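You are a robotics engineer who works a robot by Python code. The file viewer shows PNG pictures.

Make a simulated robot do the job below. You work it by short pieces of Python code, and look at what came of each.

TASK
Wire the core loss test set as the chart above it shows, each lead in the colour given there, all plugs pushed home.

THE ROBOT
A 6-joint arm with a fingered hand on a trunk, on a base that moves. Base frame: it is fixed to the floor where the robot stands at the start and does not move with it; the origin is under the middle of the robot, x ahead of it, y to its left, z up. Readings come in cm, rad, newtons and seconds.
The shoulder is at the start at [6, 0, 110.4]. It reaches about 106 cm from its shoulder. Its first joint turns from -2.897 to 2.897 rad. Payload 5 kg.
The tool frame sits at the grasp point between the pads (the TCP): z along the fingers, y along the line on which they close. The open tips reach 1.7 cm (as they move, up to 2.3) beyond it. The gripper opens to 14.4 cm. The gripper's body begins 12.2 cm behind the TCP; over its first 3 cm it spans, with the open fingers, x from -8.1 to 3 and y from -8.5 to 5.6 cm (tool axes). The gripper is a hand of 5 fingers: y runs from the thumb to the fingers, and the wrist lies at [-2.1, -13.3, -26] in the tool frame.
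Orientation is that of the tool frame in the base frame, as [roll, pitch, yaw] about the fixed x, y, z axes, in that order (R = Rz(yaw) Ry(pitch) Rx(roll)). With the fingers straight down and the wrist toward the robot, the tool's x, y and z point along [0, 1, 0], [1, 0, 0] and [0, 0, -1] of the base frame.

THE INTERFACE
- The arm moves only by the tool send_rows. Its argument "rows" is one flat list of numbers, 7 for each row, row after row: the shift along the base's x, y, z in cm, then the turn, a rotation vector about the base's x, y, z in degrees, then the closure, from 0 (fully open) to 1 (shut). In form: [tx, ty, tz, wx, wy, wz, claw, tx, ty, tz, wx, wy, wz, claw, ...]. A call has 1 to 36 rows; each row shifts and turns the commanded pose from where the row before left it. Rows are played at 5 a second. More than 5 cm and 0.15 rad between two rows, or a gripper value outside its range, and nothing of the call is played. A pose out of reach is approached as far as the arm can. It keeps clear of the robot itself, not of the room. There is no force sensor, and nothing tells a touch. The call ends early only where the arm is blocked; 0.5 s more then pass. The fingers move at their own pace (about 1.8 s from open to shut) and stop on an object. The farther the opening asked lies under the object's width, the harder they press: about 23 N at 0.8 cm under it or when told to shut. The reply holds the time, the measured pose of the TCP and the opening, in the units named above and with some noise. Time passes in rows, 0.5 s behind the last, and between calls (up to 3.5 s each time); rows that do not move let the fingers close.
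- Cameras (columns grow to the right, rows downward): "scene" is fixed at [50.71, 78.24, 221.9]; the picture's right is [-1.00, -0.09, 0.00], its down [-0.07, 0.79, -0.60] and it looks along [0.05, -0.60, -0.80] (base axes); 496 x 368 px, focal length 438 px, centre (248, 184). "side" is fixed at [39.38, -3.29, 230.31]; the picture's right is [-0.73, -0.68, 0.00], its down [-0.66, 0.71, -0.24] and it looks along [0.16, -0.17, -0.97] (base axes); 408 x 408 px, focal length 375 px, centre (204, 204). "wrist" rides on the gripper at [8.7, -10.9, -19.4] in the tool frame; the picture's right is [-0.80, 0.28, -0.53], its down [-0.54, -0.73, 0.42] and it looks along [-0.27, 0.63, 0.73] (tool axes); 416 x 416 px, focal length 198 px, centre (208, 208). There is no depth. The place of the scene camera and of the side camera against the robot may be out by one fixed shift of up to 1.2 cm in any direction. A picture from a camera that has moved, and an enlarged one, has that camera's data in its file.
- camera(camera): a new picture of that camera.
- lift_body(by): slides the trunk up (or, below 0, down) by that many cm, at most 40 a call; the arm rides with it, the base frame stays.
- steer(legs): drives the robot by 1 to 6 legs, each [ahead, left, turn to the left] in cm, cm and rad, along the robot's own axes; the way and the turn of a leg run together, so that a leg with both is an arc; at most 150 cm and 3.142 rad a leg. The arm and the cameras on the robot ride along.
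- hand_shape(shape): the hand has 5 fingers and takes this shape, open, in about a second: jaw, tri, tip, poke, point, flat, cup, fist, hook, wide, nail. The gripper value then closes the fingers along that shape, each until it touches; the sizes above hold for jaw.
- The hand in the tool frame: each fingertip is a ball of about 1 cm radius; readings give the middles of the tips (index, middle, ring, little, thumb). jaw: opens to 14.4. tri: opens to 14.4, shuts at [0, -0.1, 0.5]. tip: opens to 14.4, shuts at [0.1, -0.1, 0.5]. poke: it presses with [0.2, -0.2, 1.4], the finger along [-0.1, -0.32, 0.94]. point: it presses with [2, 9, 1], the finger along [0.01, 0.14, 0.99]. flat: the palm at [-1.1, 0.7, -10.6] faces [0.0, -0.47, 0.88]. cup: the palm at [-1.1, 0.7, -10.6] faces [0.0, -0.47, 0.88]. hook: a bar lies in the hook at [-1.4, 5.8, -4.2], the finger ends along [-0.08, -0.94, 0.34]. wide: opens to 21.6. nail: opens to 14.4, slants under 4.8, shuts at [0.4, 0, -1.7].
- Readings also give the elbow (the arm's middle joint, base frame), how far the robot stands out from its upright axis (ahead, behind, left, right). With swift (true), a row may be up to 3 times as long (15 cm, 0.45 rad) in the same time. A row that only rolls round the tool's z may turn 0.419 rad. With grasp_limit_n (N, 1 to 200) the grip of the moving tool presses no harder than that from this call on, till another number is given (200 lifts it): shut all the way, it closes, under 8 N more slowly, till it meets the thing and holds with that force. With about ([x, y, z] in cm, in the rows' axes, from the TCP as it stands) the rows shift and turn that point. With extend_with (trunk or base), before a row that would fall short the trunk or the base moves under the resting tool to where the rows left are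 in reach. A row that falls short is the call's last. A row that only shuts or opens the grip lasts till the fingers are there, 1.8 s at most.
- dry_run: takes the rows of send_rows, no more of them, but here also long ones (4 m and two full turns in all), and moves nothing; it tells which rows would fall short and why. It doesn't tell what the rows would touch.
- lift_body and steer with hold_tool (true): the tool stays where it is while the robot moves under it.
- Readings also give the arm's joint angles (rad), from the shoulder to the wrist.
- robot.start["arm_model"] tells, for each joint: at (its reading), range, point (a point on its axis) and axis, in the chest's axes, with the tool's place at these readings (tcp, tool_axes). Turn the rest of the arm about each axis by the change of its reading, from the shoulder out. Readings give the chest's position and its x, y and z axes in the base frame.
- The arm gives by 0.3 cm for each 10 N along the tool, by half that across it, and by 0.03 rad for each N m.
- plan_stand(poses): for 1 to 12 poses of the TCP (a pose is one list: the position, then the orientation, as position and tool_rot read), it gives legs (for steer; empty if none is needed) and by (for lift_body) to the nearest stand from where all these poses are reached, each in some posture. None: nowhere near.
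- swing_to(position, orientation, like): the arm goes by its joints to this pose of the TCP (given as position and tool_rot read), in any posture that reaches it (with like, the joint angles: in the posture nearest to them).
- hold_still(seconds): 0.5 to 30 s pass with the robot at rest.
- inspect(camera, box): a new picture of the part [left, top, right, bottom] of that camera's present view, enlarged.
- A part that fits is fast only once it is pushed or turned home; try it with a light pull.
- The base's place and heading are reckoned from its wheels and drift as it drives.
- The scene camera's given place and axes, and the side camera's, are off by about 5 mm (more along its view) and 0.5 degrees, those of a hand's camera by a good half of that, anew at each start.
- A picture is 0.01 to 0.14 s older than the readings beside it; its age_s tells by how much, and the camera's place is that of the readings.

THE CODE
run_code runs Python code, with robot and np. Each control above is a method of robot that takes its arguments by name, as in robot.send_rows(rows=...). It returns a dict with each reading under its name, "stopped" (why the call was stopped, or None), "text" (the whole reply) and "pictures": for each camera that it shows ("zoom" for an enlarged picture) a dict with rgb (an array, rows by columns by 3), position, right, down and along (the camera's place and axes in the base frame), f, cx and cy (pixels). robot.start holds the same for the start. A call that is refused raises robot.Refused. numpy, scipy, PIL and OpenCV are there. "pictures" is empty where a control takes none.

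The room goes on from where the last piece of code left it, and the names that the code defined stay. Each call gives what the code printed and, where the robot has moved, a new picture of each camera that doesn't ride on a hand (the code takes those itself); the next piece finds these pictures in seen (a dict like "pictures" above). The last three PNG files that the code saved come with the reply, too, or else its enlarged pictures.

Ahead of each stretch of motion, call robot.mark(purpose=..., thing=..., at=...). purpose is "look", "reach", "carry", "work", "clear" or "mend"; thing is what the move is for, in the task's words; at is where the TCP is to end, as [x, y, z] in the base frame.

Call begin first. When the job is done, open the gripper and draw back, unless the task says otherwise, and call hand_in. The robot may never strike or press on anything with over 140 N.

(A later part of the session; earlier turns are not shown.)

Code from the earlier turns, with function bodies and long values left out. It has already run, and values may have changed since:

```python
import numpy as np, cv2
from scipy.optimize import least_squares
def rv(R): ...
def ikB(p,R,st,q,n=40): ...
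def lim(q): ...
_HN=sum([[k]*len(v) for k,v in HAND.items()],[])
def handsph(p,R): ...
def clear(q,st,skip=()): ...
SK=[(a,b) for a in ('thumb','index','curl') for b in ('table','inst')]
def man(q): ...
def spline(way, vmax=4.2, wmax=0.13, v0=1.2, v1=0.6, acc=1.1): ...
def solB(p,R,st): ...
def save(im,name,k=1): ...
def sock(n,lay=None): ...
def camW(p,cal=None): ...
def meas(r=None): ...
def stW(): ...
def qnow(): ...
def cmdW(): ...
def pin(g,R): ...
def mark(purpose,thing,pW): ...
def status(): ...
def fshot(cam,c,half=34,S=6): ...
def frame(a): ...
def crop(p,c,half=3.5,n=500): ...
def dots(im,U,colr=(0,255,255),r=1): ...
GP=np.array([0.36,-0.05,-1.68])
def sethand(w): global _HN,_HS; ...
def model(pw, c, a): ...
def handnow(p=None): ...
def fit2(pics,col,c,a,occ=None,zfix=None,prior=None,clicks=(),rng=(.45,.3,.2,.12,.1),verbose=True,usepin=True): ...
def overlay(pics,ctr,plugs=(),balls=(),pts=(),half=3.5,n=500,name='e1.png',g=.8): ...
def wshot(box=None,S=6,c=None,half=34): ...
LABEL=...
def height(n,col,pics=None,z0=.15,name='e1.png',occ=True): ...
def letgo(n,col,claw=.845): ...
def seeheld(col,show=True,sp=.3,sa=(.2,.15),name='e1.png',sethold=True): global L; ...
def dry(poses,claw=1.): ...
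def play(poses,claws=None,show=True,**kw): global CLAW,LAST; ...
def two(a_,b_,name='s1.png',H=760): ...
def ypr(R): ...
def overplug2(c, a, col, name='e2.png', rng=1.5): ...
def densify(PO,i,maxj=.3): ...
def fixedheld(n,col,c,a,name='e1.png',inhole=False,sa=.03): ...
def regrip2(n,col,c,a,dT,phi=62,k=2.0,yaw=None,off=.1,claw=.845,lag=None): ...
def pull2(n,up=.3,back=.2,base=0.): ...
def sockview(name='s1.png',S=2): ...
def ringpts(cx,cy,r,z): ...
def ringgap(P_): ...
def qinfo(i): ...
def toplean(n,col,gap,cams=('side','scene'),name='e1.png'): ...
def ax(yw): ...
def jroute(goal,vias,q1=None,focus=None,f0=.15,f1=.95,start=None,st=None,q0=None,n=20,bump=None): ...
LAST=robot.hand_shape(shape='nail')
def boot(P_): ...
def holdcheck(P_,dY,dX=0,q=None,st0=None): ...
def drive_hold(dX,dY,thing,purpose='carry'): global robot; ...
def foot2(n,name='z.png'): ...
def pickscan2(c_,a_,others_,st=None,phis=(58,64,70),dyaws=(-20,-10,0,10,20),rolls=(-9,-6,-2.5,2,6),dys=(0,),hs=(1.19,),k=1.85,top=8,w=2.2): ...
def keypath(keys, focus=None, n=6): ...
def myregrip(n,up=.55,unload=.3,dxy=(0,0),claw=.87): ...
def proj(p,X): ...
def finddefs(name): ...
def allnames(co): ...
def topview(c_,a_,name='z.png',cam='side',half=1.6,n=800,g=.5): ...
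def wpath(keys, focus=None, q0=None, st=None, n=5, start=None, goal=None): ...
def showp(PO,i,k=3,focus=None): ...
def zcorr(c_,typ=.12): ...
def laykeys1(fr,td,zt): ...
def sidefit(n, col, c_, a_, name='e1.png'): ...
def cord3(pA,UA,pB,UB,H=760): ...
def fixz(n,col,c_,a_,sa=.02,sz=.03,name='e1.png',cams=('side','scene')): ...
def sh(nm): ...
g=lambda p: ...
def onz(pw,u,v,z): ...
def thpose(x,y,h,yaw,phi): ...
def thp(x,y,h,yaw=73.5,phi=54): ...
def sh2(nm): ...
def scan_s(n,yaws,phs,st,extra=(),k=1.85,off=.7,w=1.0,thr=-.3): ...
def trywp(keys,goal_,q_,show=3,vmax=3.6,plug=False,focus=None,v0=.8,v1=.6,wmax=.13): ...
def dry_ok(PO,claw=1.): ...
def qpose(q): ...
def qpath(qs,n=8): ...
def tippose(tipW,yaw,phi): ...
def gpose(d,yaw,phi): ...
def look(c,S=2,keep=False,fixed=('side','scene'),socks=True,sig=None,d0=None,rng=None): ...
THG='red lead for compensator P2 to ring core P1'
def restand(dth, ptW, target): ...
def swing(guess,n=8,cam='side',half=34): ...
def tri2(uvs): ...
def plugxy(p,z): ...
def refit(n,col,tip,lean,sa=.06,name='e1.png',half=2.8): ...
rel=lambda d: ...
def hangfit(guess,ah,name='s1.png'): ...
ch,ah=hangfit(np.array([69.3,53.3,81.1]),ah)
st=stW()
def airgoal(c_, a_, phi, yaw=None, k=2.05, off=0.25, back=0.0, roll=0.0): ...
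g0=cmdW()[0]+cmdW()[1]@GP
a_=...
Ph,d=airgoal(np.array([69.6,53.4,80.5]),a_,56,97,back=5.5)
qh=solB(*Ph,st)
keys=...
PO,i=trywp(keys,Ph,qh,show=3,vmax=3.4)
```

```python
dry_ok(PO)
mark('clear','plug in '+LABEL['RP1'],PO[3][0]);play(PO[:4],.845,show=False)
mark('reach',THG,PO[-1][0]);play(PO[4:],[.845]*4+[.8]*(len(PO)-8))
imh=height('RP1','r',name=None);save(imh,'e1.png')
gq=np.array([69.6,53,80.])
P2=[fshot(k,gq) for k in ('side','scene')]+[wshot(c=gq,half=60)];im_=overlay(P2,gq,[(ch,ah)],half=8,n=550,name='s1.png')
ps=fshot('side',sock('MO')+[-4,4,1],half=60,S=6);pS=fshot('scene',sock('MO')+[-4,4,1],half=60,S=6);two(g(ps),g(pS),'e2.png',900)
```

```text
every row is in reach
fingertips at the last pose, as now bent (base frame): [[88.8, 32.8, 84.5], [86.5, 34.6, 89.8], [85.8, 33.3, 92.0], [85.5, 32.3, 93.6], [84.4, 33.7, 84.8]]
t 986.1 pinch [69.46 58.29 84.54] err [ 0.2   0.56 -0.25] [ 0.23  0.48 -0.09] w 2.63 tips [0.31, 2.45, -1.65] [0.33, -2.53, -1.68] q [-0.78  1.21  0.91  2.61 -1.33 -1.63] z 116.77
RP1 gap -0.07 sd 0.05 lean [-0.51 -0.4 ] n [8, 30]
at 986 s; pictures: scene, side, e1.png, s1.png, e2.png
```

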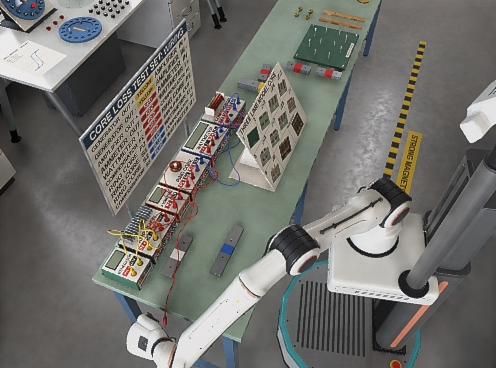

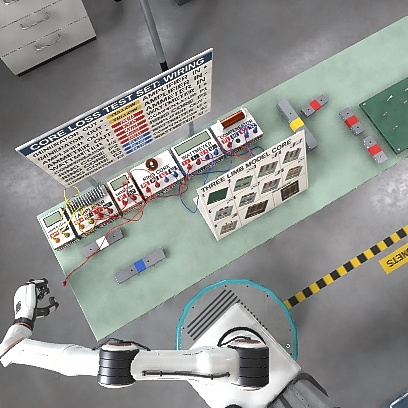

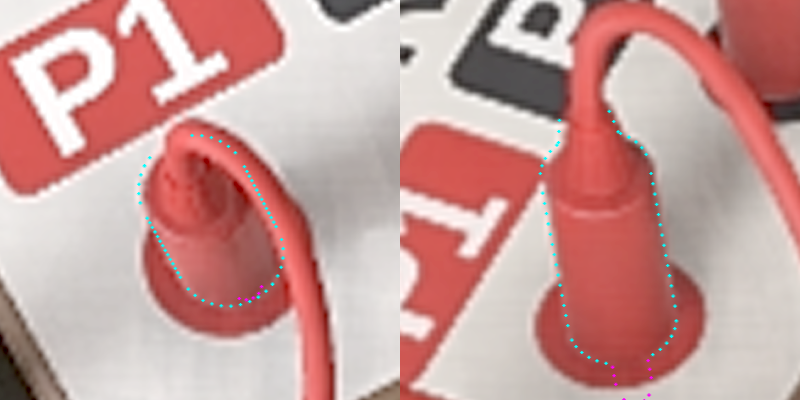

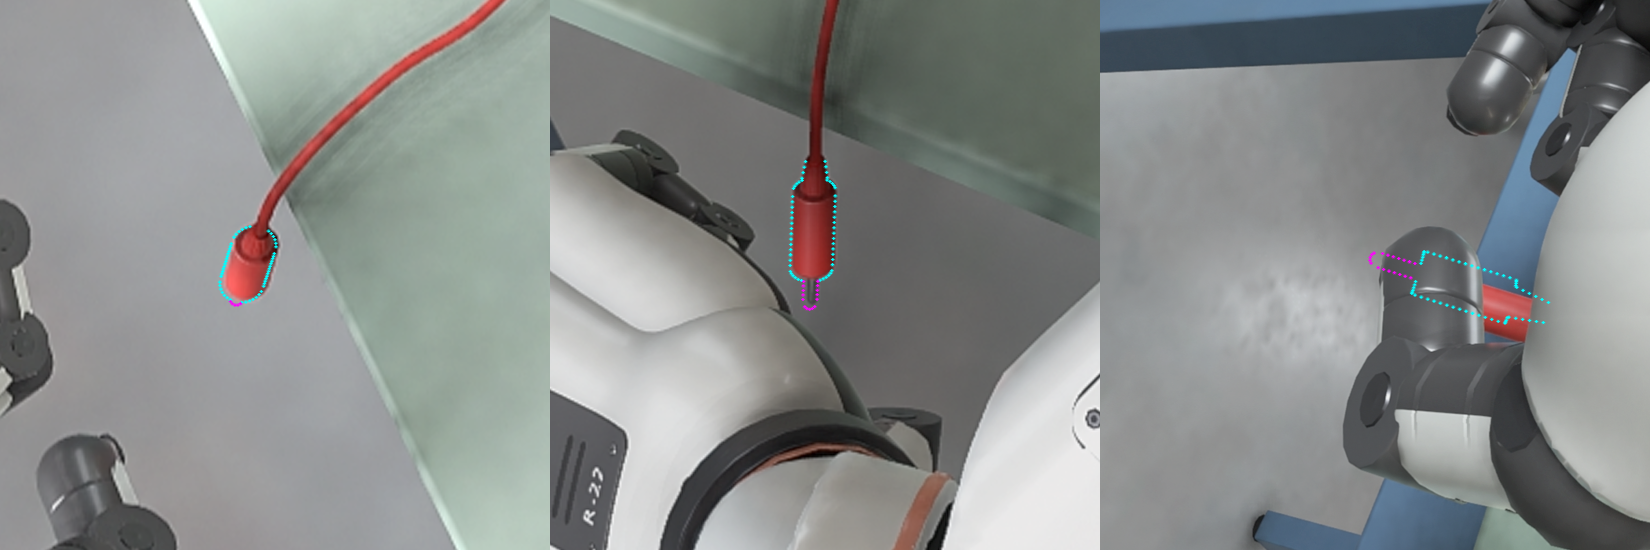

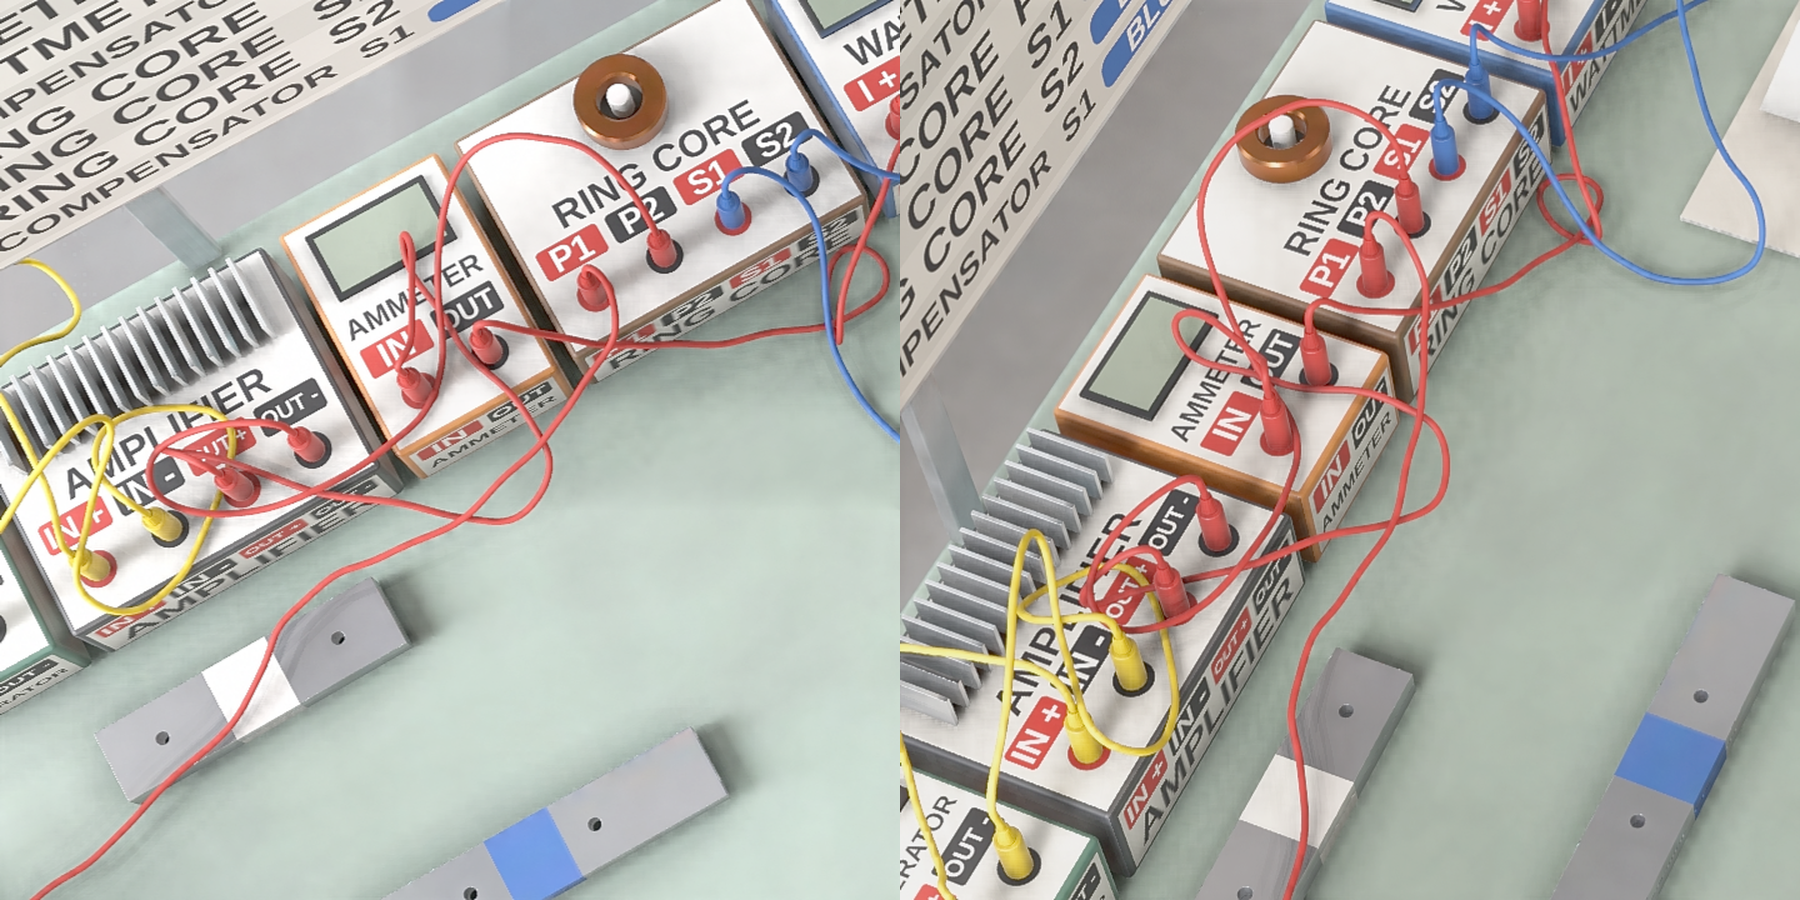

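```python
for nme in ['airgoal','hangfit','clear','hold','seeheld','play','dry_ok','trywp','wpath','status','cmdW','meas','fshot','wshot','overlay','mark']:
    try: sh(nme)
    except Exception as e: print(nme,e)
status()
```

```text
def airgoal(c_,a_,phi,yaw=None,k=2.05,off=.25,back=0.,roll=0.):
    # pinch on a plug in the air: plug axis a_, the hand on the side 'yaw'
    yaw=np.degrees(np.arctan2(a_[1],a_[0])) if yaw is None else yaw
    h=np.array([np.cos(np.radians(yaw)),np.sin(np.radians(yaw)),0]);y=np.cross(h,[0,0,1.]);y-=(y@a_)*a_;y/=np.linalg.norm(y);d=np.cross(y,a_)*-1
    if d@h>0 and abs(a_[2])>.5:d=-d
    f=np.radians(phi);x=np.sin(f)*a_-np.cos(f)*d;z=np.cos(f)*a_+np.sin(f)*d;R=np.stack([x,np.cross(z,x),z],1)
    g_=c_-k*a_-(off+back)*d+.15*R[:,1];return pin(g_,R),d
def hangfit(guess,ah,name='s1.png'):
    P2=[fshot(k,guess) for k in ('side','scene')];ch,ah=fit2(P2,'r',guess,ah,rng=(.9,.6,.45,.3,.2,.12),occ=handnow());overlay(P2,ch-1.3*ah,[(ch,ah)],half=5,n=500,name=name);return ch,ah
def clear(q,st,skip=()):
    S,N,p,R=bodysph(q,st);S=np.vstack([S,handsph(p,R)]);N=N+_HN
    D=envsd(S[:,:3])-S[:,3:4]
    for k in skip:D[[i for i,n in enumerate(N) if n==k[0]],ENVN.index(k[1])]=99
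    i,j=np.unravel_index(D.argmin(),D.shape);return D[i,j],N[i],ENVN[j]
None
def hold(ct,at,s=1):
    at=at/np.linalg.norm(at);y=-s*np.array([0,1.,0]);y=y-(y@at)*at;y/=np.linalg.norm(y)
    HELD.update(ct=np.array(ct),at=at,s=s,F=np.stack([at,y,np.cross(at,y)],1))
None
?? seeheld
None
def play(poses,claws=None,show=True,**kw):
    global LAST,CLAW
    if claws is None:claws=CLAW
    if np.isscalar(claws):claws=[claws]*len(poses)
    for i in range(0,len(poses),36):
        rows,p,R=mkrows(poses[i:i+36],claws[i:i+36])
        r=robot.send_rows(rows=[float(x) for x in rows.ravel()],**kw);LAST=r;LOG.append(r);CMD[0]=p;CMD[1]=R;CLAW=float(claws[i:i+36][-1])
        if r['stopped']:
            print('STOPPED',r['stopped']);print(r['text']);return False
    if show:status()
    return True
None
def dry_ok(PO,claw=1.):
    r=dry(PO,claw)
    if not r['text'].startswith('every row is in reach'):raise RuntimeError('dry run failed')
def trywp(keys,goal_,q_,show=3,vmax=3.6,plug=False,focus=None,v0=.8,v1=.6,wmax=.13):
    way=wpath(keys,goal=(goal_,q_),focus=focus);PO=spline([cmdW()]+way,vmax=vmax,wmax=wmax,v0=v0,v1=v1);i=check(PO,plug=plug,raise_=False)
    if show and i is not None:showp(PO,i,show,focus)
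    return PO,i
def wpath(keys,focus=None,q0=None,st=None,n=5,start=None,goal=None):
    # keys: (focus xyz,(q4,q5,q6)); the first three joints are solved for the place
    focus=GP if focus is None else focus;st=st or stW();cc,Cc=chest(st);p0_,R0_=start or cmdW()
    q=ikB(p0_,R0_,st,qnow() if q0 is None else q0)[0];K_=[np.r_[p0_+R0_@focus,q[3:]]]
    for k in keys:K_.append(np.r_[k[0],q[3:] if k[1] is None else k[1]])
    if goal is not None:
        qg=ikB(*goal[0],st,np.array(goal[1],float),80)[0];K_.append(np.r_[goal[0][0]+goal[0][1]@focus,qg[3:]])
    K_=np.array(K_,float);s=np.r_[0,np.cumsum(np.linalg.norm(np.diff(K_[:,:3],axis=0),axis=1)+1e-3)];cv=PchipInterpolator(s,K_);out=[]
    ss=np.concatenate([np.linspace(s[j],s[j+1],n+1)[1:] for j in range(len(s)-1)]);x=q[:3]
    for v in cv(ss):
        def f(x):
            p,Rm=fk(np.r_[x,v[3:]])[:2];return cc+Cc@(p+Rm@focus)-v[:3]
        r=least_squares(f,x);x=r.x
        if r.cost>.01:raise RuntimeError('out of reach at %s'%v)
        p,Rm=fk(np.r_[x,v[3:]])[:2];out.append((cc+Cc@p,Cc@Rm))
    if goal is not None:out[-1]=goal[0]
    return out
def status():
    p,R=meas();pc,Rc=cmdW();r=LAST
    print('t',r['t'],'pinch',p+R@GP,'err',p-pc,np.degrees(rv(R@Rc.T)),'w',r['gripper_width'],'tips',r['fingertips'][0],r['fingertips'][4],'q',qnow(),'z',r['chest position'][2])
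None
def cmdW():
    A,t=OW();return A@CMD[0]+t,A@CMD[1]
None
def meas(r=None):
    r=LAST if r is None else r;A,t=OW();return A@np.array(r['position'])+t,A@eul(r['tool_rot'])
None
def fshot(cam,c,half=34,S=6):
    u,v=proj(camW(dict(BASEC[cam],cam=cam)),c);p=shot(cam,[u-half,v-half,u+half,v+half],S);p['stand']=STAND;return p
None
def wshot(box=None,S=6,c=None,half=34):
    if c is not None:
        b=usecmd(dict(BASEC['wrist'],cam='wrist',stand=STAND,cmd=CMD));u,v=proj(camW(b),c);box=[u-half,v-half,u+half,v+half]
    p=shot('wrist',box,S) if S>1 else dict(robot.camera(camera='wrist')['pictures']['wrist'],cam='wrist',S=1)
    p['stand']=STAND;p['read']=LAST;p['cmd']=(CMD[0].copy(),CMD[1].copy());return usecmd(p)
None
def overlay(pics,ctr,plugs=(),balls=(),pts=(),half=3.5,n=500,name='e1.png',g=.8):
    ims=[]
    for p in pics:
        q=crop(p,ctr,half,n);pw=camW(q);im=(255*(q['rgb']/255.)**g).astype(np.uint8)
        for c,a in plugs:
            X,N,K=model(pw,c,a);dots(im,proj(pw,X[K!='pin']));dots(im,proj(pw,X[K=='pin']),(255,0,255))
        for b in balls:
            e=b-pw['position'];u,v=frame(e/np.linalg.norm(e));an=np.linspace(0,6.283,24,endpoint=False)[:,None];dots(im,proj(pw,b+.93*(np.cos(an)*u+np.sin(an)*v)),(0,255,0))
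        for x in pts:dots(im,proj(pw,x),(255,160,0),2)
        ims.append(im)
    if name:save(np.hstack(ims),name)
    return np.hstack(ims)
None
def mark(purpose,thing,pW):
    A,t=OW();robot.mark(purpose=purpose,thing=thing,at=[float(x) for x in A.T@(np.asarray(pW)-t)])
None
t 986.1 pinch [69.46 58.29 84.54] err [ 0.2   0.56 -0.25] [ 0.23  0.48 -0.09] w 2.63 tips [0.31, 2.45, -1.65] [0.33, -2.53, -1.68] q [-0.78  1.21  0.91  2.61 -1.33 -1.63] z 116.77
at 986 s; pictures: none, as the robot has not moved
```

```python
for nme in ['handnow','usecmd','camW','fit2','pin','pp','spline','check','mkrows','drive_hold','holdcheck','relocal','restand','sockview','showp','scan_s','lift0']:
    try: sh(nme)
    except Exception as e: print(nme,e)
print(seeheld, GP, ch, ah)
ch2,ah2=hangfit(ch,ah)
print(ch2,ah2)
p,R=meas();pc,Rc=cmdW()
tips=[p+R@np.array(t) for t in LAST['fingertips']]
tipsc=[pc+Rc@np.array(t) for t in LAST['fingertips']]
P2=[fshot(k,(ch+tips[0])/2,half=40) for k in ('side','scene')]
overlay(P2,(ch+tips[0])/2+np.array([0,1,1.]),[(ch2,ah2)],balls=[tips[0],tips[4]],half=8,n=700,name='e1.png')
```

```text
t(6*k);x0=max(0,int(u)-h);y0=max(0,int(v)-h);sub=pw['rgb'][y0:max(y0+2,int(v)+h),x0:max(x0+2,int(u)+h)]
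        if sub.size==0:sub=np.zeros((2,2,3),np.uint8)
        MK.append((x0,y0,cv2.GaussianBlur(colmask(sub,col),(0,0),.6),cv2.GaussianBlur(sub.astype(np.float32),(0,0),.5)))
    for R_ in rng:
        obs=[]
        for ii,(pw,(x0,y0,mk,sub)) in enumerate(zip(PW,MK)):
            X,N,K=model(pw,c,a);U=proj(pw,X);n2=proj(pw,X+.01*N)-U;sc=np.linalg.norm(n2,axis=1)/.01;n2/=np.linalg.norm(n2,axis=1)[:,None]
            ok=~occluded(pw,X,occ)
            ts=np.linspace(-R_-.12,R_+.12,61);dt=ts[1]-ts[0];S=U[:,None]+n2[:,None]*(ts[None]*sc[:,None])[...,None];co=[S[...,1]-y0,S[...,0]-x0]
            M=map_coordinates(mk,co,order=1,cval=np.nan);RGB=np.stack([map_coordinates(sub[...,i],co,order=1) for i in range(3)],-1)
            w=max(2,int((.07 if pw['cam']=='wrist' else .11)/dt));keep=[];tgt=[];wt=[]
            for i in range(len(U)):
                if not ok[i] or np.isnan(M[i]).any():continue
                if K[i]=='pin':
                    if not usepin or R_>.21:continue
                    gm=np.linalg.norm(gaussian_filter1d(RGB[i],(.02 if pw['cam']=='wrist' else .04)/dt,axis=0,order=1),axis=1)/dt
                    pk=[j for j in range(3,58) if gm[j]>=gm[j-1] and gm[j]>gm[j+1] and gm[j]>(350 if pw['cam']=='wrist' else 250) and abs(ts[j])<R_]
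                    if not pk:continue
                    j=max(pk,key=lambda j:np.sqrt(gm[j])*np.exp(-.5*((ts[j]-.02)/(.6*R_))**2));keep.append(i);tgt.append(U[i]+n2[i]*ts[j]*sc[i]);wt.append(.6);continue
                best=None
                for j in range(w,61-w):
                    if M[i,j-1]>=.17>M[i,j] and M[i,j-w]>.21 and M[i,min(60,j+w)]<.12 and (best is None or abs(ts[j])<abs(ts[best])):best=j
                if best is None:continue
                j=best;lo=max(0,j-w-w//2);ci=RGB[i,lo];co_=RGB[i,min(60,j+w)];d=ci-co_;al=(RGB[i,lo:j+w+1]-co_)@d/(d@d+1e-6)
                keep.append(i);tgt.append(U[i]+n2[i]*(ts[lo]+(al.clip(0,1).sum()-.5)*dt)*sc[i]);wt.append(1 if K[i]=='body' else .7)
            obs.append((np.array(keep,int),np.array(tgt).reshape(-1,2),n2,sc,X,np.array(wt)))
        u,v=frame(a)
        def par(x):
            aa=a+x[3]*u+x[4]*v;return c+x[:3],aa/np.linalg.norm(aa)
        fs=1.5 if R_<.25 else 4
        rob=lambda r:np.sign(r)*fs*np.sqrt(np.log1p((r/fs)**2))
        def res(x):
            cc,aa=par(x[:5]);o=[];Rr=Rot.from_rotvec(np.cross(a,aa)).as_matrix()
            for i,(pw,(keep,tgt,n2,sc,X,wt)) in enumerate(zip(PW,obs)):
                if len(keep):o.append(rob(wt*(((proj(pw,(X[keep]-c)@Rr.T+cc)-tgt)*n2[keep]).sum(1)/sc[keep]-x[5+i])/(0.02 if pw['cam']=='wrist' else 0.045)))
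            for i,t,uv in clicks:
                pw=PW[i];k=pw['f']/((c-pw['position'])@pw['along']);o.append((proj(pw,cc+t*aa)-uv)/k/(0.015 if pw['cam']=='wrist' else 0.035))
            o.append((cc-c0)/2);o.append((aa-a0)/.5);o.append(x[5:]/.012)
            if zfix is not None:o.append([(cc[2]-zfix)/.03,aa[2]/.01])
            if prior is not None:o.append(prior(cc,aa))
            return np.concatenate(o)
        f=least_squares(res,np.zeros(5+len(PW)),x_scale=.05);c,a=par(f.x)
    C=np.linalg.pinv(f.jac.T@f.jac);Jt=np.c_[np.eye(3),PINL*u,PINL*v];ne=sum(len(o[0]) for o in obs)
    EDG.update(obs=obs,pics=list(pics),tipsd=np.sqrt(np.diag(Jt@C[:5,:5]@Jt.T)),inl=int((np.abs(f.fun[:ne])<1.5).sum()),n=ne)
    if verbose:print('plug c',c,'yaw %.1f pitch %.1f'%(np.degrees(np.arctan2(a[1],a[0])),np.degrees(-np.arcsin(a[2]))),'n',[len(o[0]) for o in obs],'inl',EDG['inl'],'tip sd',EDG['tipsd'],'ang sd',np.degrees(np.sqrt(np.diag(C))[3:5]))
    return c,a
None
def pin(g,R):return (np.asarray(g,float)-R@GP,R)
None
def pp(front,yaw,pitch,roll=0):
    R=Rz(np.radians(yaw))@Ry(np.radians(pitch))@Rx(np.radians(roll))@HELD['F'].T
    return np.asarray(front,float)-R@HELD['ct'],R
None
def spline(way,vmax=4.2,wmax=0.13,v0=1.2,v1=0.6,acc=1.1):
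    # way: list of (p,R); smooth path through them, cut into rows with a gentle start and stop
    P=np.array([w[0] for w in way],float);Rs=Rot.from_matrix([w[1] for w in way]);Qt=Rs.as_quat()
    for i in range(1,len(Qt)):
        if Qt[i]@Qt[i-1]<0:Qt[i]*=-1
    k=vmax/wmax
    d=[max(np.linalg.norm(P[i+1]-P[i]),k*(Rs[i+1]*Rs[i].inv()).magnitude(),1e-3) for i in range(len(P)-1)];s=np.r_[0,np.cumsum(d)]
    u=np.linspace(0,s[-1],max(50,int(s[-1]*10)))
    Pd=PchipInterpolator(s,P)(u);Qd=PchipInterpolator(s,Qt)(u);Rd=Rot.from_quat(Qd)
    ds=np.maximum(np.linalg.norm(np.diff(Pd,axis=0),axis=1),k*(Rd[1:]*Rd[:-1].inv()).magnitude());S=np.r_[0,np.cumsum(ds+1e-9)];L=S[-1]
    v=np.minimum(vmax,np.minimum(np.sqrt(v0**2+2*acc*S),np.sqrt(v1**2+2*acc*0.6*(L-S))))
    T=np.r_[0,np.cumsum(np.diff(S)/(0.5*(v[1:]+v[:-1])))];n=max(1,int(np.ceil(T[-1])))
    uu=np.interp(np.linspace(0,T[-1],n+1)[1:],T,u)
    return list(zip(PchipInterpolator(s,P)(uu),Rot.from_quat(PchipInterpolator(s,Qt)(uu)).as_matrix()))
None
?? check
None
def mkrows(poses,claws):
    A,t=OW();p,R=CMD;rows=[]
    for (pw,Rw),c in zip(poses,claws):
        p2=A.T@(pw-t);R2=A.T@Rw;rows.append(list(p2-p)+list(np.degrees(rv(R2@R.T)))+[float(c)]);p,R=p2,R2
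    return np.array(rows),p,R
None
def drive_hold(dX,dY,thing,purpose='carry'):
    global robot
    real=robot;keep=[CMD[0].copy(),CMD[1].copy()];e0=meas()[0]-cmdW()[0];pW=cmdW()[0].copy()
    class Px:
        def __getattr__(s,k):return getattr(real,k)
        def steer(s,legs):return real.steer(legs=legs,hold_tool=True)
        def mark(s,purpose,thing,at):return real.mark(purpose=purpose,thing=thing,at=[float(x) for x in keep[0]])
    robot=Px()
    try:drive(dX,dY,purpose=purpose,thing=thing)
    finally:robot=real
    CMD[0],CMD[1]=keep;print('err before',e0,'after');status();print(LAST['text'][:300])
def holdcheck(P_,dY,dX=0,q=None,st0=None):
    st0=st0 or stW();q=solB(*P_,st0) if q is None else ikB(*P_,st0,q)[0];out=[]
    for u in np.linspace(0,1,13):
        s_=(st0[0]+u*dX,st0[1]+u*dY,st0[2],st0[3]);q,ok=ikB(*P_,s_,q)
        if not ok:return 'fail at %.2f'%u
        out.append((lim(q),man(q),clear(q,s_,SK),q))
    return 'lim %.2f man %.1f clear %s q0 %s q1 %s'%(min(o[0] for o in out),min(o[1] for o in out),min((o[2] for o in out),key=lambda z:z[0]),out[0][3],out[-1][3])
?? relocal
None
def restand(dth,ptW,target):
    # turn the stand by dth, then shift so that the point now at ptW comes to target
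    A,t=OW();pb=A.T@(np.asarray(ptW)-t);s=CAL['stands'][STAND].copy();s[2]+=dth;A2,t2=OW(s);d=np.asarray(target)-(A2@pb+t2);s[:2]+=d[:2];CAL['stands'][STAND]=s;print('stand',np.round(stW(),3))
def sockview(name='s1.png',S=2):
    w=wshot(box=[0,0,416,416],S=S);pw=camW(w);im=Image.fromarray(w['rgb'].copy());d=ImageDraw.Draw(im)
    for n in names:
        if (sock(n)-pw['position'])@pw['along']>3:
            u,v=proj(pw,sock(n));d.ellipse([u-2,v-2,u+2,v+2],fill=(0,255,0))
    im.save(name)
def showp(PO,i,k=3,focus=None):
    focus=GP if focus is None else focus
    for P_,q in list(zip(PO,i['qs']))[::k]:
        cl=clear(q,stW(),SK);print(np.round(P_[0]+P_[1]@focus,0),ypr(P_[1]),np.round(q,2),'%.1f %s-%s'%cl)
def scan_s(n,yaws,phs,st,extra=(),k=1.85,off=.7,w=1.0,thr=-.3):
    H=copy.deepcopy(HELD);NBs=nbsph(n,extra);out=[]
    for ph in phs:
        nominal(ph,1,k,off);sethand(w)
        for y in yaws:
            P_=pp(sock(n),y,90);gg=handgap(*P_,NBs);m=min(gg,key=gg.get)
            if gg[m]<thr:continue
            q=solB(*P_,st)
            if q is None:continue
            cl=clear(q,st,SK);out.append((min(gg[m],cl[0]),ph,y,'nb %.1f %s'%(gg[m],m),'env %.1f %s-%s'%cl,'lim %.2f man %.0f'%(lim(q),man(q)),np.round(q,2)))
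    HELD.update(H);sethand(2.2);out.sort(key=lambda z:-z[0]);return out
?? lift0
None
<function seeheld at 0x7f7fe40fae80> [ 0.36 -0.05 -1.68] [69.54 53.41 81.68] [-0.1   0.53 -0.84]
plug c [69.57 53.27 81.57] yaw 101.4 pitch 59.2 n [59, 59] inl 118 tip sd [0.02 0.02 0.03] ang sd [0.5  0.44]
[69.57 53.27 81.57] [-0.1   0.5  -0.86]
at 986 s; pictures: s1.png, e1.png
```

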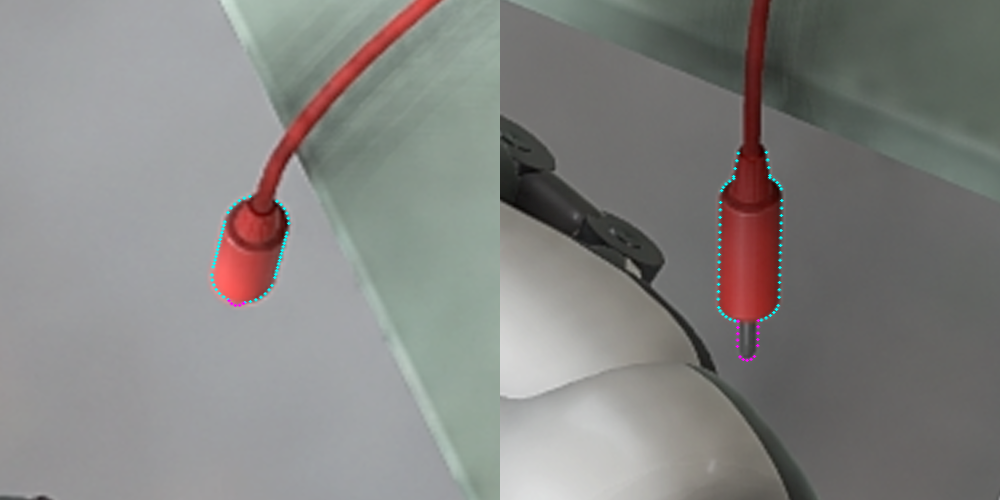

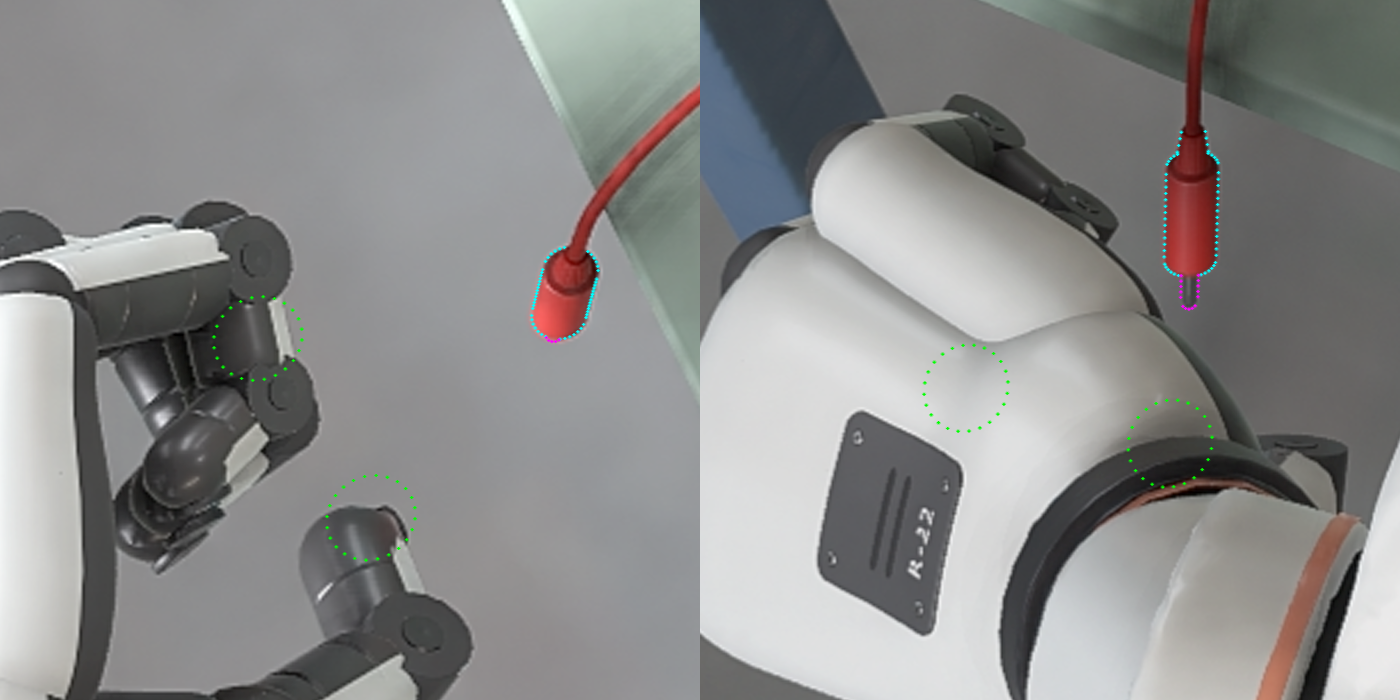

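```python
ch,ah=ch2,ah2
for nme in ['usecmd','camW','handnow']:
    try: sh(nme)
    except Exception as e: print(nme,e)
w=wshot(c=ch,half=60,S=5)
overlay([w],ch-1.3*ah,[(ch,ah)],balls=[tipsc[0],tipsc[4]],half=7,n=800,name='e1.png')
pw=camW(w);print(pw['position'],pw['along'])
cw,aw=fit2([w],'r',ch,ah,rng=(1.2,.9,.6,.45,.3,.2,.12),occ=handnow())
overlay([w],ch-1.3*ah,[(cw,aw)],balls=[tipsc[0],tipsc[4]],half=7,n=800,name='e2.png')
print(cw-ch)
```

```text
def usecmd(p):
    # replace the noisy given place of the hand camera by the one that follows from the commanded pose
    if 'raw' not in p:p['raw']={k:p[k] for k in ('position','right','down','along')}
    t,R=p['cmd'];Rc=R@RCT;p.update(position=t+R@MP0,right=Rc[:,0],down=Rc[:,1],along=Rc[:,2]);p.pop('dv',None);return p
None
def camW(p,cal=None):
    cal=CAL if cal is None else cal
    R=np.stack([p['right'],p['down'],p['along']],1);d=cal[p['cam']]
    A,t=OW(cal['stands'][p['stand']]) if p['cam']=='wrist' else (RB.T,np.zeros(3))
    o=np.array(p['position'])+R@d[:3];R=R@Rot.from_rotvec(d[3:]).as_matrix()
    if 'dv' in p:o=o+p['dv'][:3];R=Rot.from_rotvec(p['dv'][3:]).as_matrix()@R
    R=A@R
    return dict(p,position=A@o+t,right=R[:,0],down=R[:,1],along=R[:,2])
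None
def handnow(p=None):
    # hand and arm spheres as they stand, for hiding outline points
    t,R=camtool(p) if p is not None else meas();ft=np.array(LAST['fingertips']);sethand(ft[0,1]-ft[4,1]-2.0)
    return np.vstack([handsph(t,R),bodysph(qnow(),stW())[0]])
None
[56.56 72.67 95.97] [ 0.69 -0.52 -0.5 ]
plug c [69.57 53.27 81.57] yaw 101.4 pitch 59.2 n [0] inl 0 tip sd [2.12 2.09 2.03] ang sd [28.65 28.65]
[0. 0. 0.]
at 986 s; pictures: e1.png, e2.png
```

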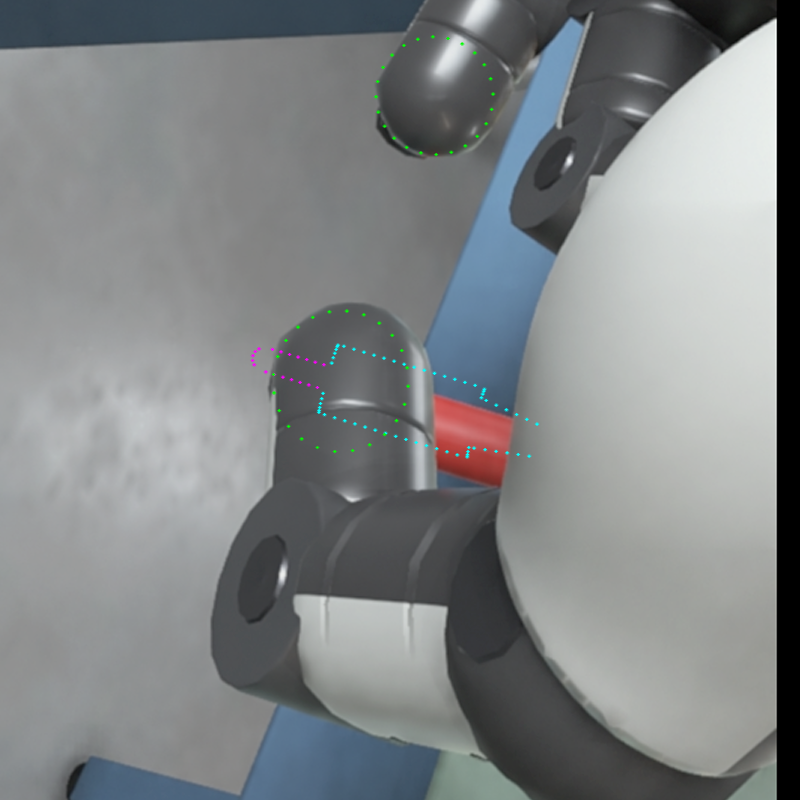

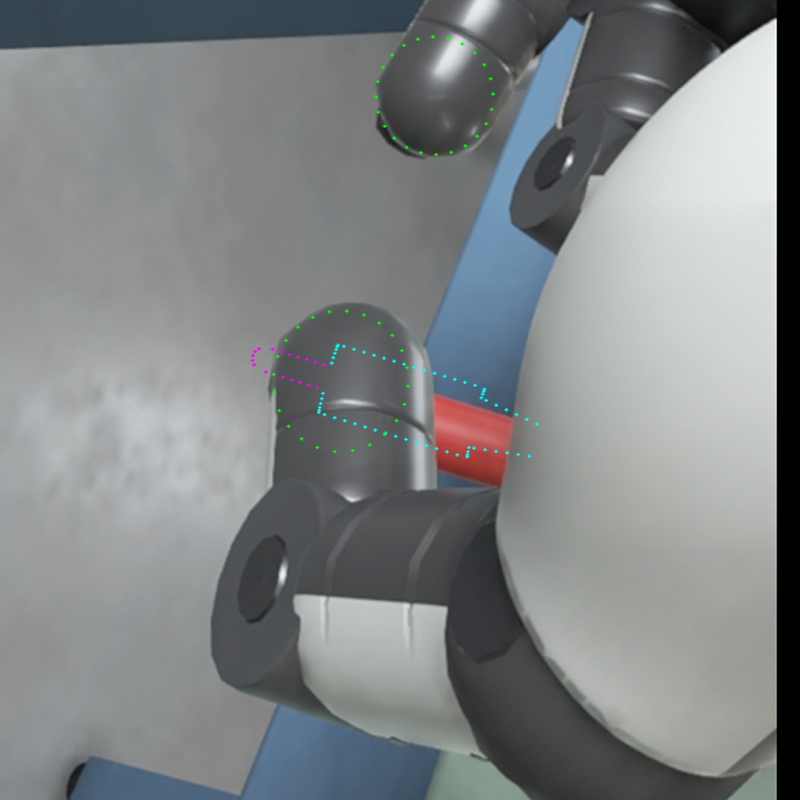

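```python
ps=fshot('side',tips[4]+np.array([1,-1.5,0]),half=20,S=6)
pws=camW(ps);print(pws['position'],pws['right'],pws['down'],pws['along'])
qq=crop(ps,tips[4],3,600);pq=camW(qq)
im=(255*(qq['rgb']/255.)**.7).astype(np.uint8)
def ring(im,pw,b,r=1.0,col=(0,255,0)):
    e=b-pw['position'];u,v=frame(e/np.linalg.norm(e));an=np.linspace(0,6.283,40,endpoint=False)[:,None];dots(im,proj(pw,b+r*(np.cos(an)*u+np.sin(an)*v)),col)
ring(im,pq,tips[4]);ring(im,pq,tipsc[4],col=(255,255,0))
print(proj(pq,tips[4]),proj(pq,tipsc[4]))
qw=crop(w,ch-2.5*ah,2.5,600);pqw=camW(qw);im2=(255*(qw['rgb']/255.)**.7).astype(np.uint8)
X,N,K=model(pqw,ch,ah);dots(im2,proj(pqw,X[K!='pin']))
save(np.hstack([im,im2]),'e1.png')
```

```text
[ 38.54   7.75 230.45] [-0.5  -0.86 -0.  ] [-0.84  0.49 -0.24] [ 0.21 -0.12 -0.97]
[299.5 299.5] [350.06 289.64]
at 986 s; pictures: e1.png
```

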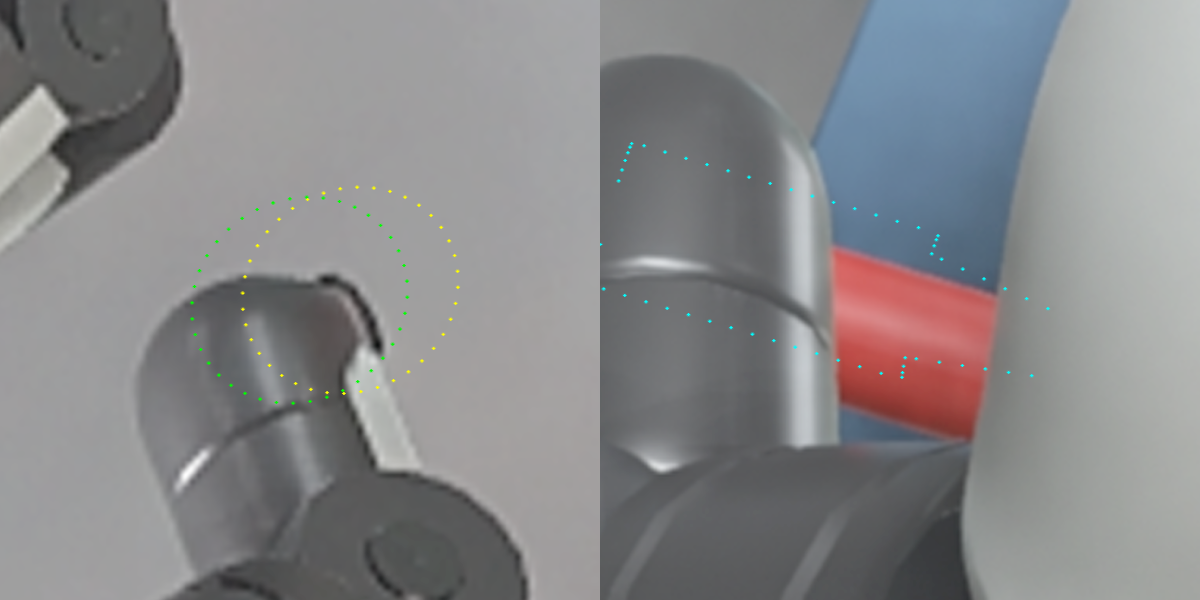

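```python
def _res(dl):
    r=list((proj(pq,tipsc[4]+dl)-np.array([243,382]))/103/.08)
    A_=proj(pqw,ch-dl-1*ah);B_=proj(pqw,ch-dl-3*ah);t_=(B_-A_)/np.linalg.norm(B_-A_);n_=np.array([-t_[1],t_[0]])
    mid=np.array([237.5,324.5]);r.append(((mid-A_)@n_)/120/.05)
    r+=list((dl-np.array([.2,.56,-.25]))/1.5)
    return r
f_=least_squares(_res,np.zeros(3));print(f_.x,f_.fun);print(np.sqrt(np.diag(np.linalg.inv(f_.jac.T@f_.jac))))
DL=f_.x
P2=[fshot(k,tips[0],half=50) for k in ('side','scene')]
pc,Rc=cmdW();ft=np.array(LAST['fingertips']);sethand(ft[0,1]-ft[4,1]-2.0)
ims=[]
for p_ in P2:
    q_=crop(p_,tips[0]+np.array([-2,3,2.]),10,700);pw_=camW(q_);im=(255*(q_['rgb']/255.)**.7).astype(np.uint8)
    for s_ in handsph(pc+DL,Rc)[:60]:ring(im,pw_,s_[:3],s_[3])
    ims.append(im)
save(np.hstack(ims),'e1.png');print(len(_HN),set(_HN))
```

```text
[-0.29  1.28  0.06] [ 0.04 -0.01 -0.02 -0.33  0.48  0.21]
[0.07 0.17 0.54]
99 {'index', 'thumb', 'palm', 'curl', 'cam'}
at 986 s; pictures: e1.png
```

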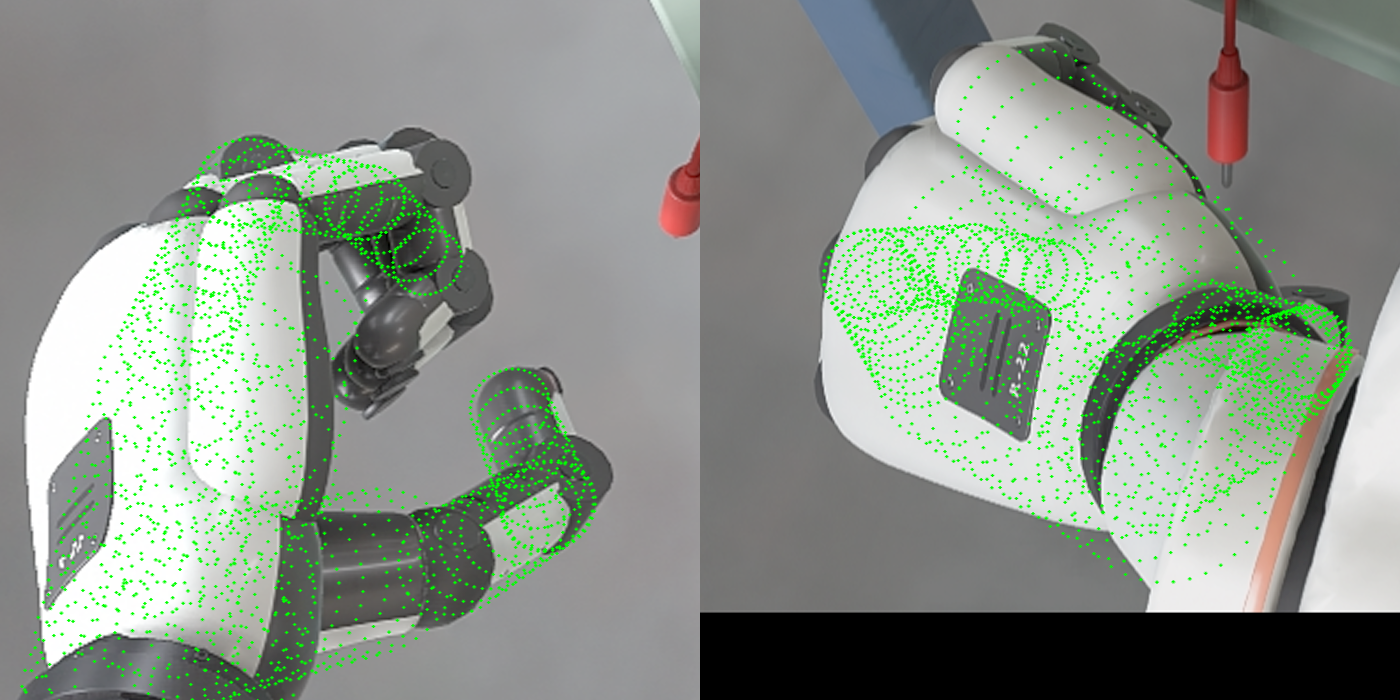

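```python
DL=np.array([-.3,1.33,-.2])
print(ypr(cmdW()[1]))
for phi in (50,53,56,59):
  for yw in (90,96,101):
    P_,d=airgoal(ch,ah,phi,yw,k=2.05,off=.2)
    q,ok=ikB(*P_,stW(),qnow());sethand(2.8);cl=clear(q,stW(),());sethand(.6);cl2=clear(q,stW(),())
    print(phi,yw,ok,np.round(P_[0]+P_[1]@GP,2),np.round(d,2),'%.1f %s-%s'%cl,'%.1f %s-%s'%cl2,np.round(q,2),'rot',np.degrees(np.linalg.norm(rv(P_[1]@cmdW()[1].T))).round(1))
sethand(2.6)
```

```text
(96, 54, 0)
50 90 True [69.93 52.42 83.42] [-0.   -0.86 -0.5 ] 0.6 curl-table 0.6 curl-table [-0.66  1.02  1.26  2.56 -1.02 -1.6 ] rot 13.2
50 96 True [69.91 52.43 83.43] [ 0.09 -0.86 -0.51] 0.5 thumb-table 0.6 thumb-table [-0.67  0.98  1.35  2.42 -0.92 -1.56] rot 11.8
50 101 True [69.89 52.44 83.44] [ 0.16 -0.84 -0.51] 0.1 thumb-table 0.3 thumb-table [-0.67  0.96  1.42  2.29 -0.85 -1.51] rot 12.4
53 90 True [69.93 52.42 83.42] [-0.   -0.86 -0.5 ] 0.8 curl-table 0.8 curl-table [-0.67  1.05  1.21  2.58 -1.09 -1.61] rot 10.6
53 96 True [69.91 52.43 83.43] [ 0.09 -0.86 -0.51] 0.5 thumb-table 0.7 thumb-table [-0.68  1.01  1.3   2.44 -0.99 -1.57] rot 8.9
53 101 True [69.89 52.44 83.44] [ 0.16 -0.84 -0.51] 0.2 thumb-table 0.4 thumb-table [-0.69  0.98  1.38  2.32 -0.92 -1.53] rot 9.6
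56 90 True [69.93 52.42 83.42] [-0.   -0.86 -0.5 ] 0.9 curl-table 0.9 curl-table [-0.69  1.08  1.16  2.6  -1.16 -1.61] rot 8.3
56 96 True [69.91 52.43 83.43] [ 0.09 -0.86 -0.51] 0.6 thumb-table 0.7 thumb-table [-0.69  1.04  1.26  2.46 -1.06 -1.58] rot 5.9
56 101 True [69.89 52.44 83.44] [ 0.16 -0.84 -0.51] 0.2 thumb-table 0.4 thumb-table [-0.7   1.01  1.34  2.34 -0.99 -1.54] rot 6.9
59 90 True [69.93 52.42 83.42] [-0.   -0.86 -0.5 ] 1.1 thumb-table 1.1 curl-table [-0.7   1.12  1.1   2.62 -1.23 -1.62] rot 6.7
59 96 True [69.91 52.43 83.43] [ 0.09 -0.86 -0.51] 0.6 thumb-table 0.8 thumb-table [-0.71  1.07  1.21  2.48 -1.13 -1.59] rot 3.2
59 101 True [69.89 52.44 83.44] [ 0.16 -0.84 -0.51] 0.3 thumb-table 0.5 thumb-table [-0.71  1.04  1.29  2.36 -1.05 -1.55] rot 4.7
at 986 s; pictures: none, as the robot has not moved
```

```python
PHI=54;YW=92
Pg,d=airgoal(ch-DL,ah,PHI,YW,k=2.05,off=.2)
Ph,d=airgoal(ch-DL,ah,PHI,YW,k=2.05,off=.2,back=1.6)
PO=spline([cmdW(),Ph],vmax=1.5,v0=.7,v1=.4);dry_ok(PO,.8)
mark('reach',THG,Pg[0]);play(PO,.8)
w=wshot(c=ch-DL-1.5*ah,half=50,S=6)
pc,Rc=cmdW();tipsc=[pc+Rc@np.array(t) for t in LAST['fingertips']]
overlay([w],ch-DL-1.3*ah,[(ch-DL,ah)],balls=[tipsc[0],tipsc[4]],half=5,n=800,name='e1.png')
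P2=[fshot(k,ch,half=30) for k in ('side','scene')]
overlay(P2,ch-1.3*ah,[(ch,ah)],balls=[tipsc[0]+DL,tipsc[4]+DL],half=6,n=600,name='e2.png')
```

```text
every row is in reach
fingertips at the last pose, as now bent (base frame): [[88.2, 27.3, 84.1], [85.8, 28.6, 89.6], [85.1, 27.0, 91.6], [84.7, 25.9, 93.1], [83.3, 28.6, 84.6]]
t 987.6 pinch [70.18 53.05 84.29] err [ 0.01  0.58 -0.15] [0.21 0.25 0.08] w 2.63 tips [0.31, 2.45, -1.65] [0.33, -2.53, -1.68] q [-0.68  1.04  1.2   2.57 -1.09 -1.62] z 116.77
at 988 s; pictures: scene, side, e1.png, e2.png
```

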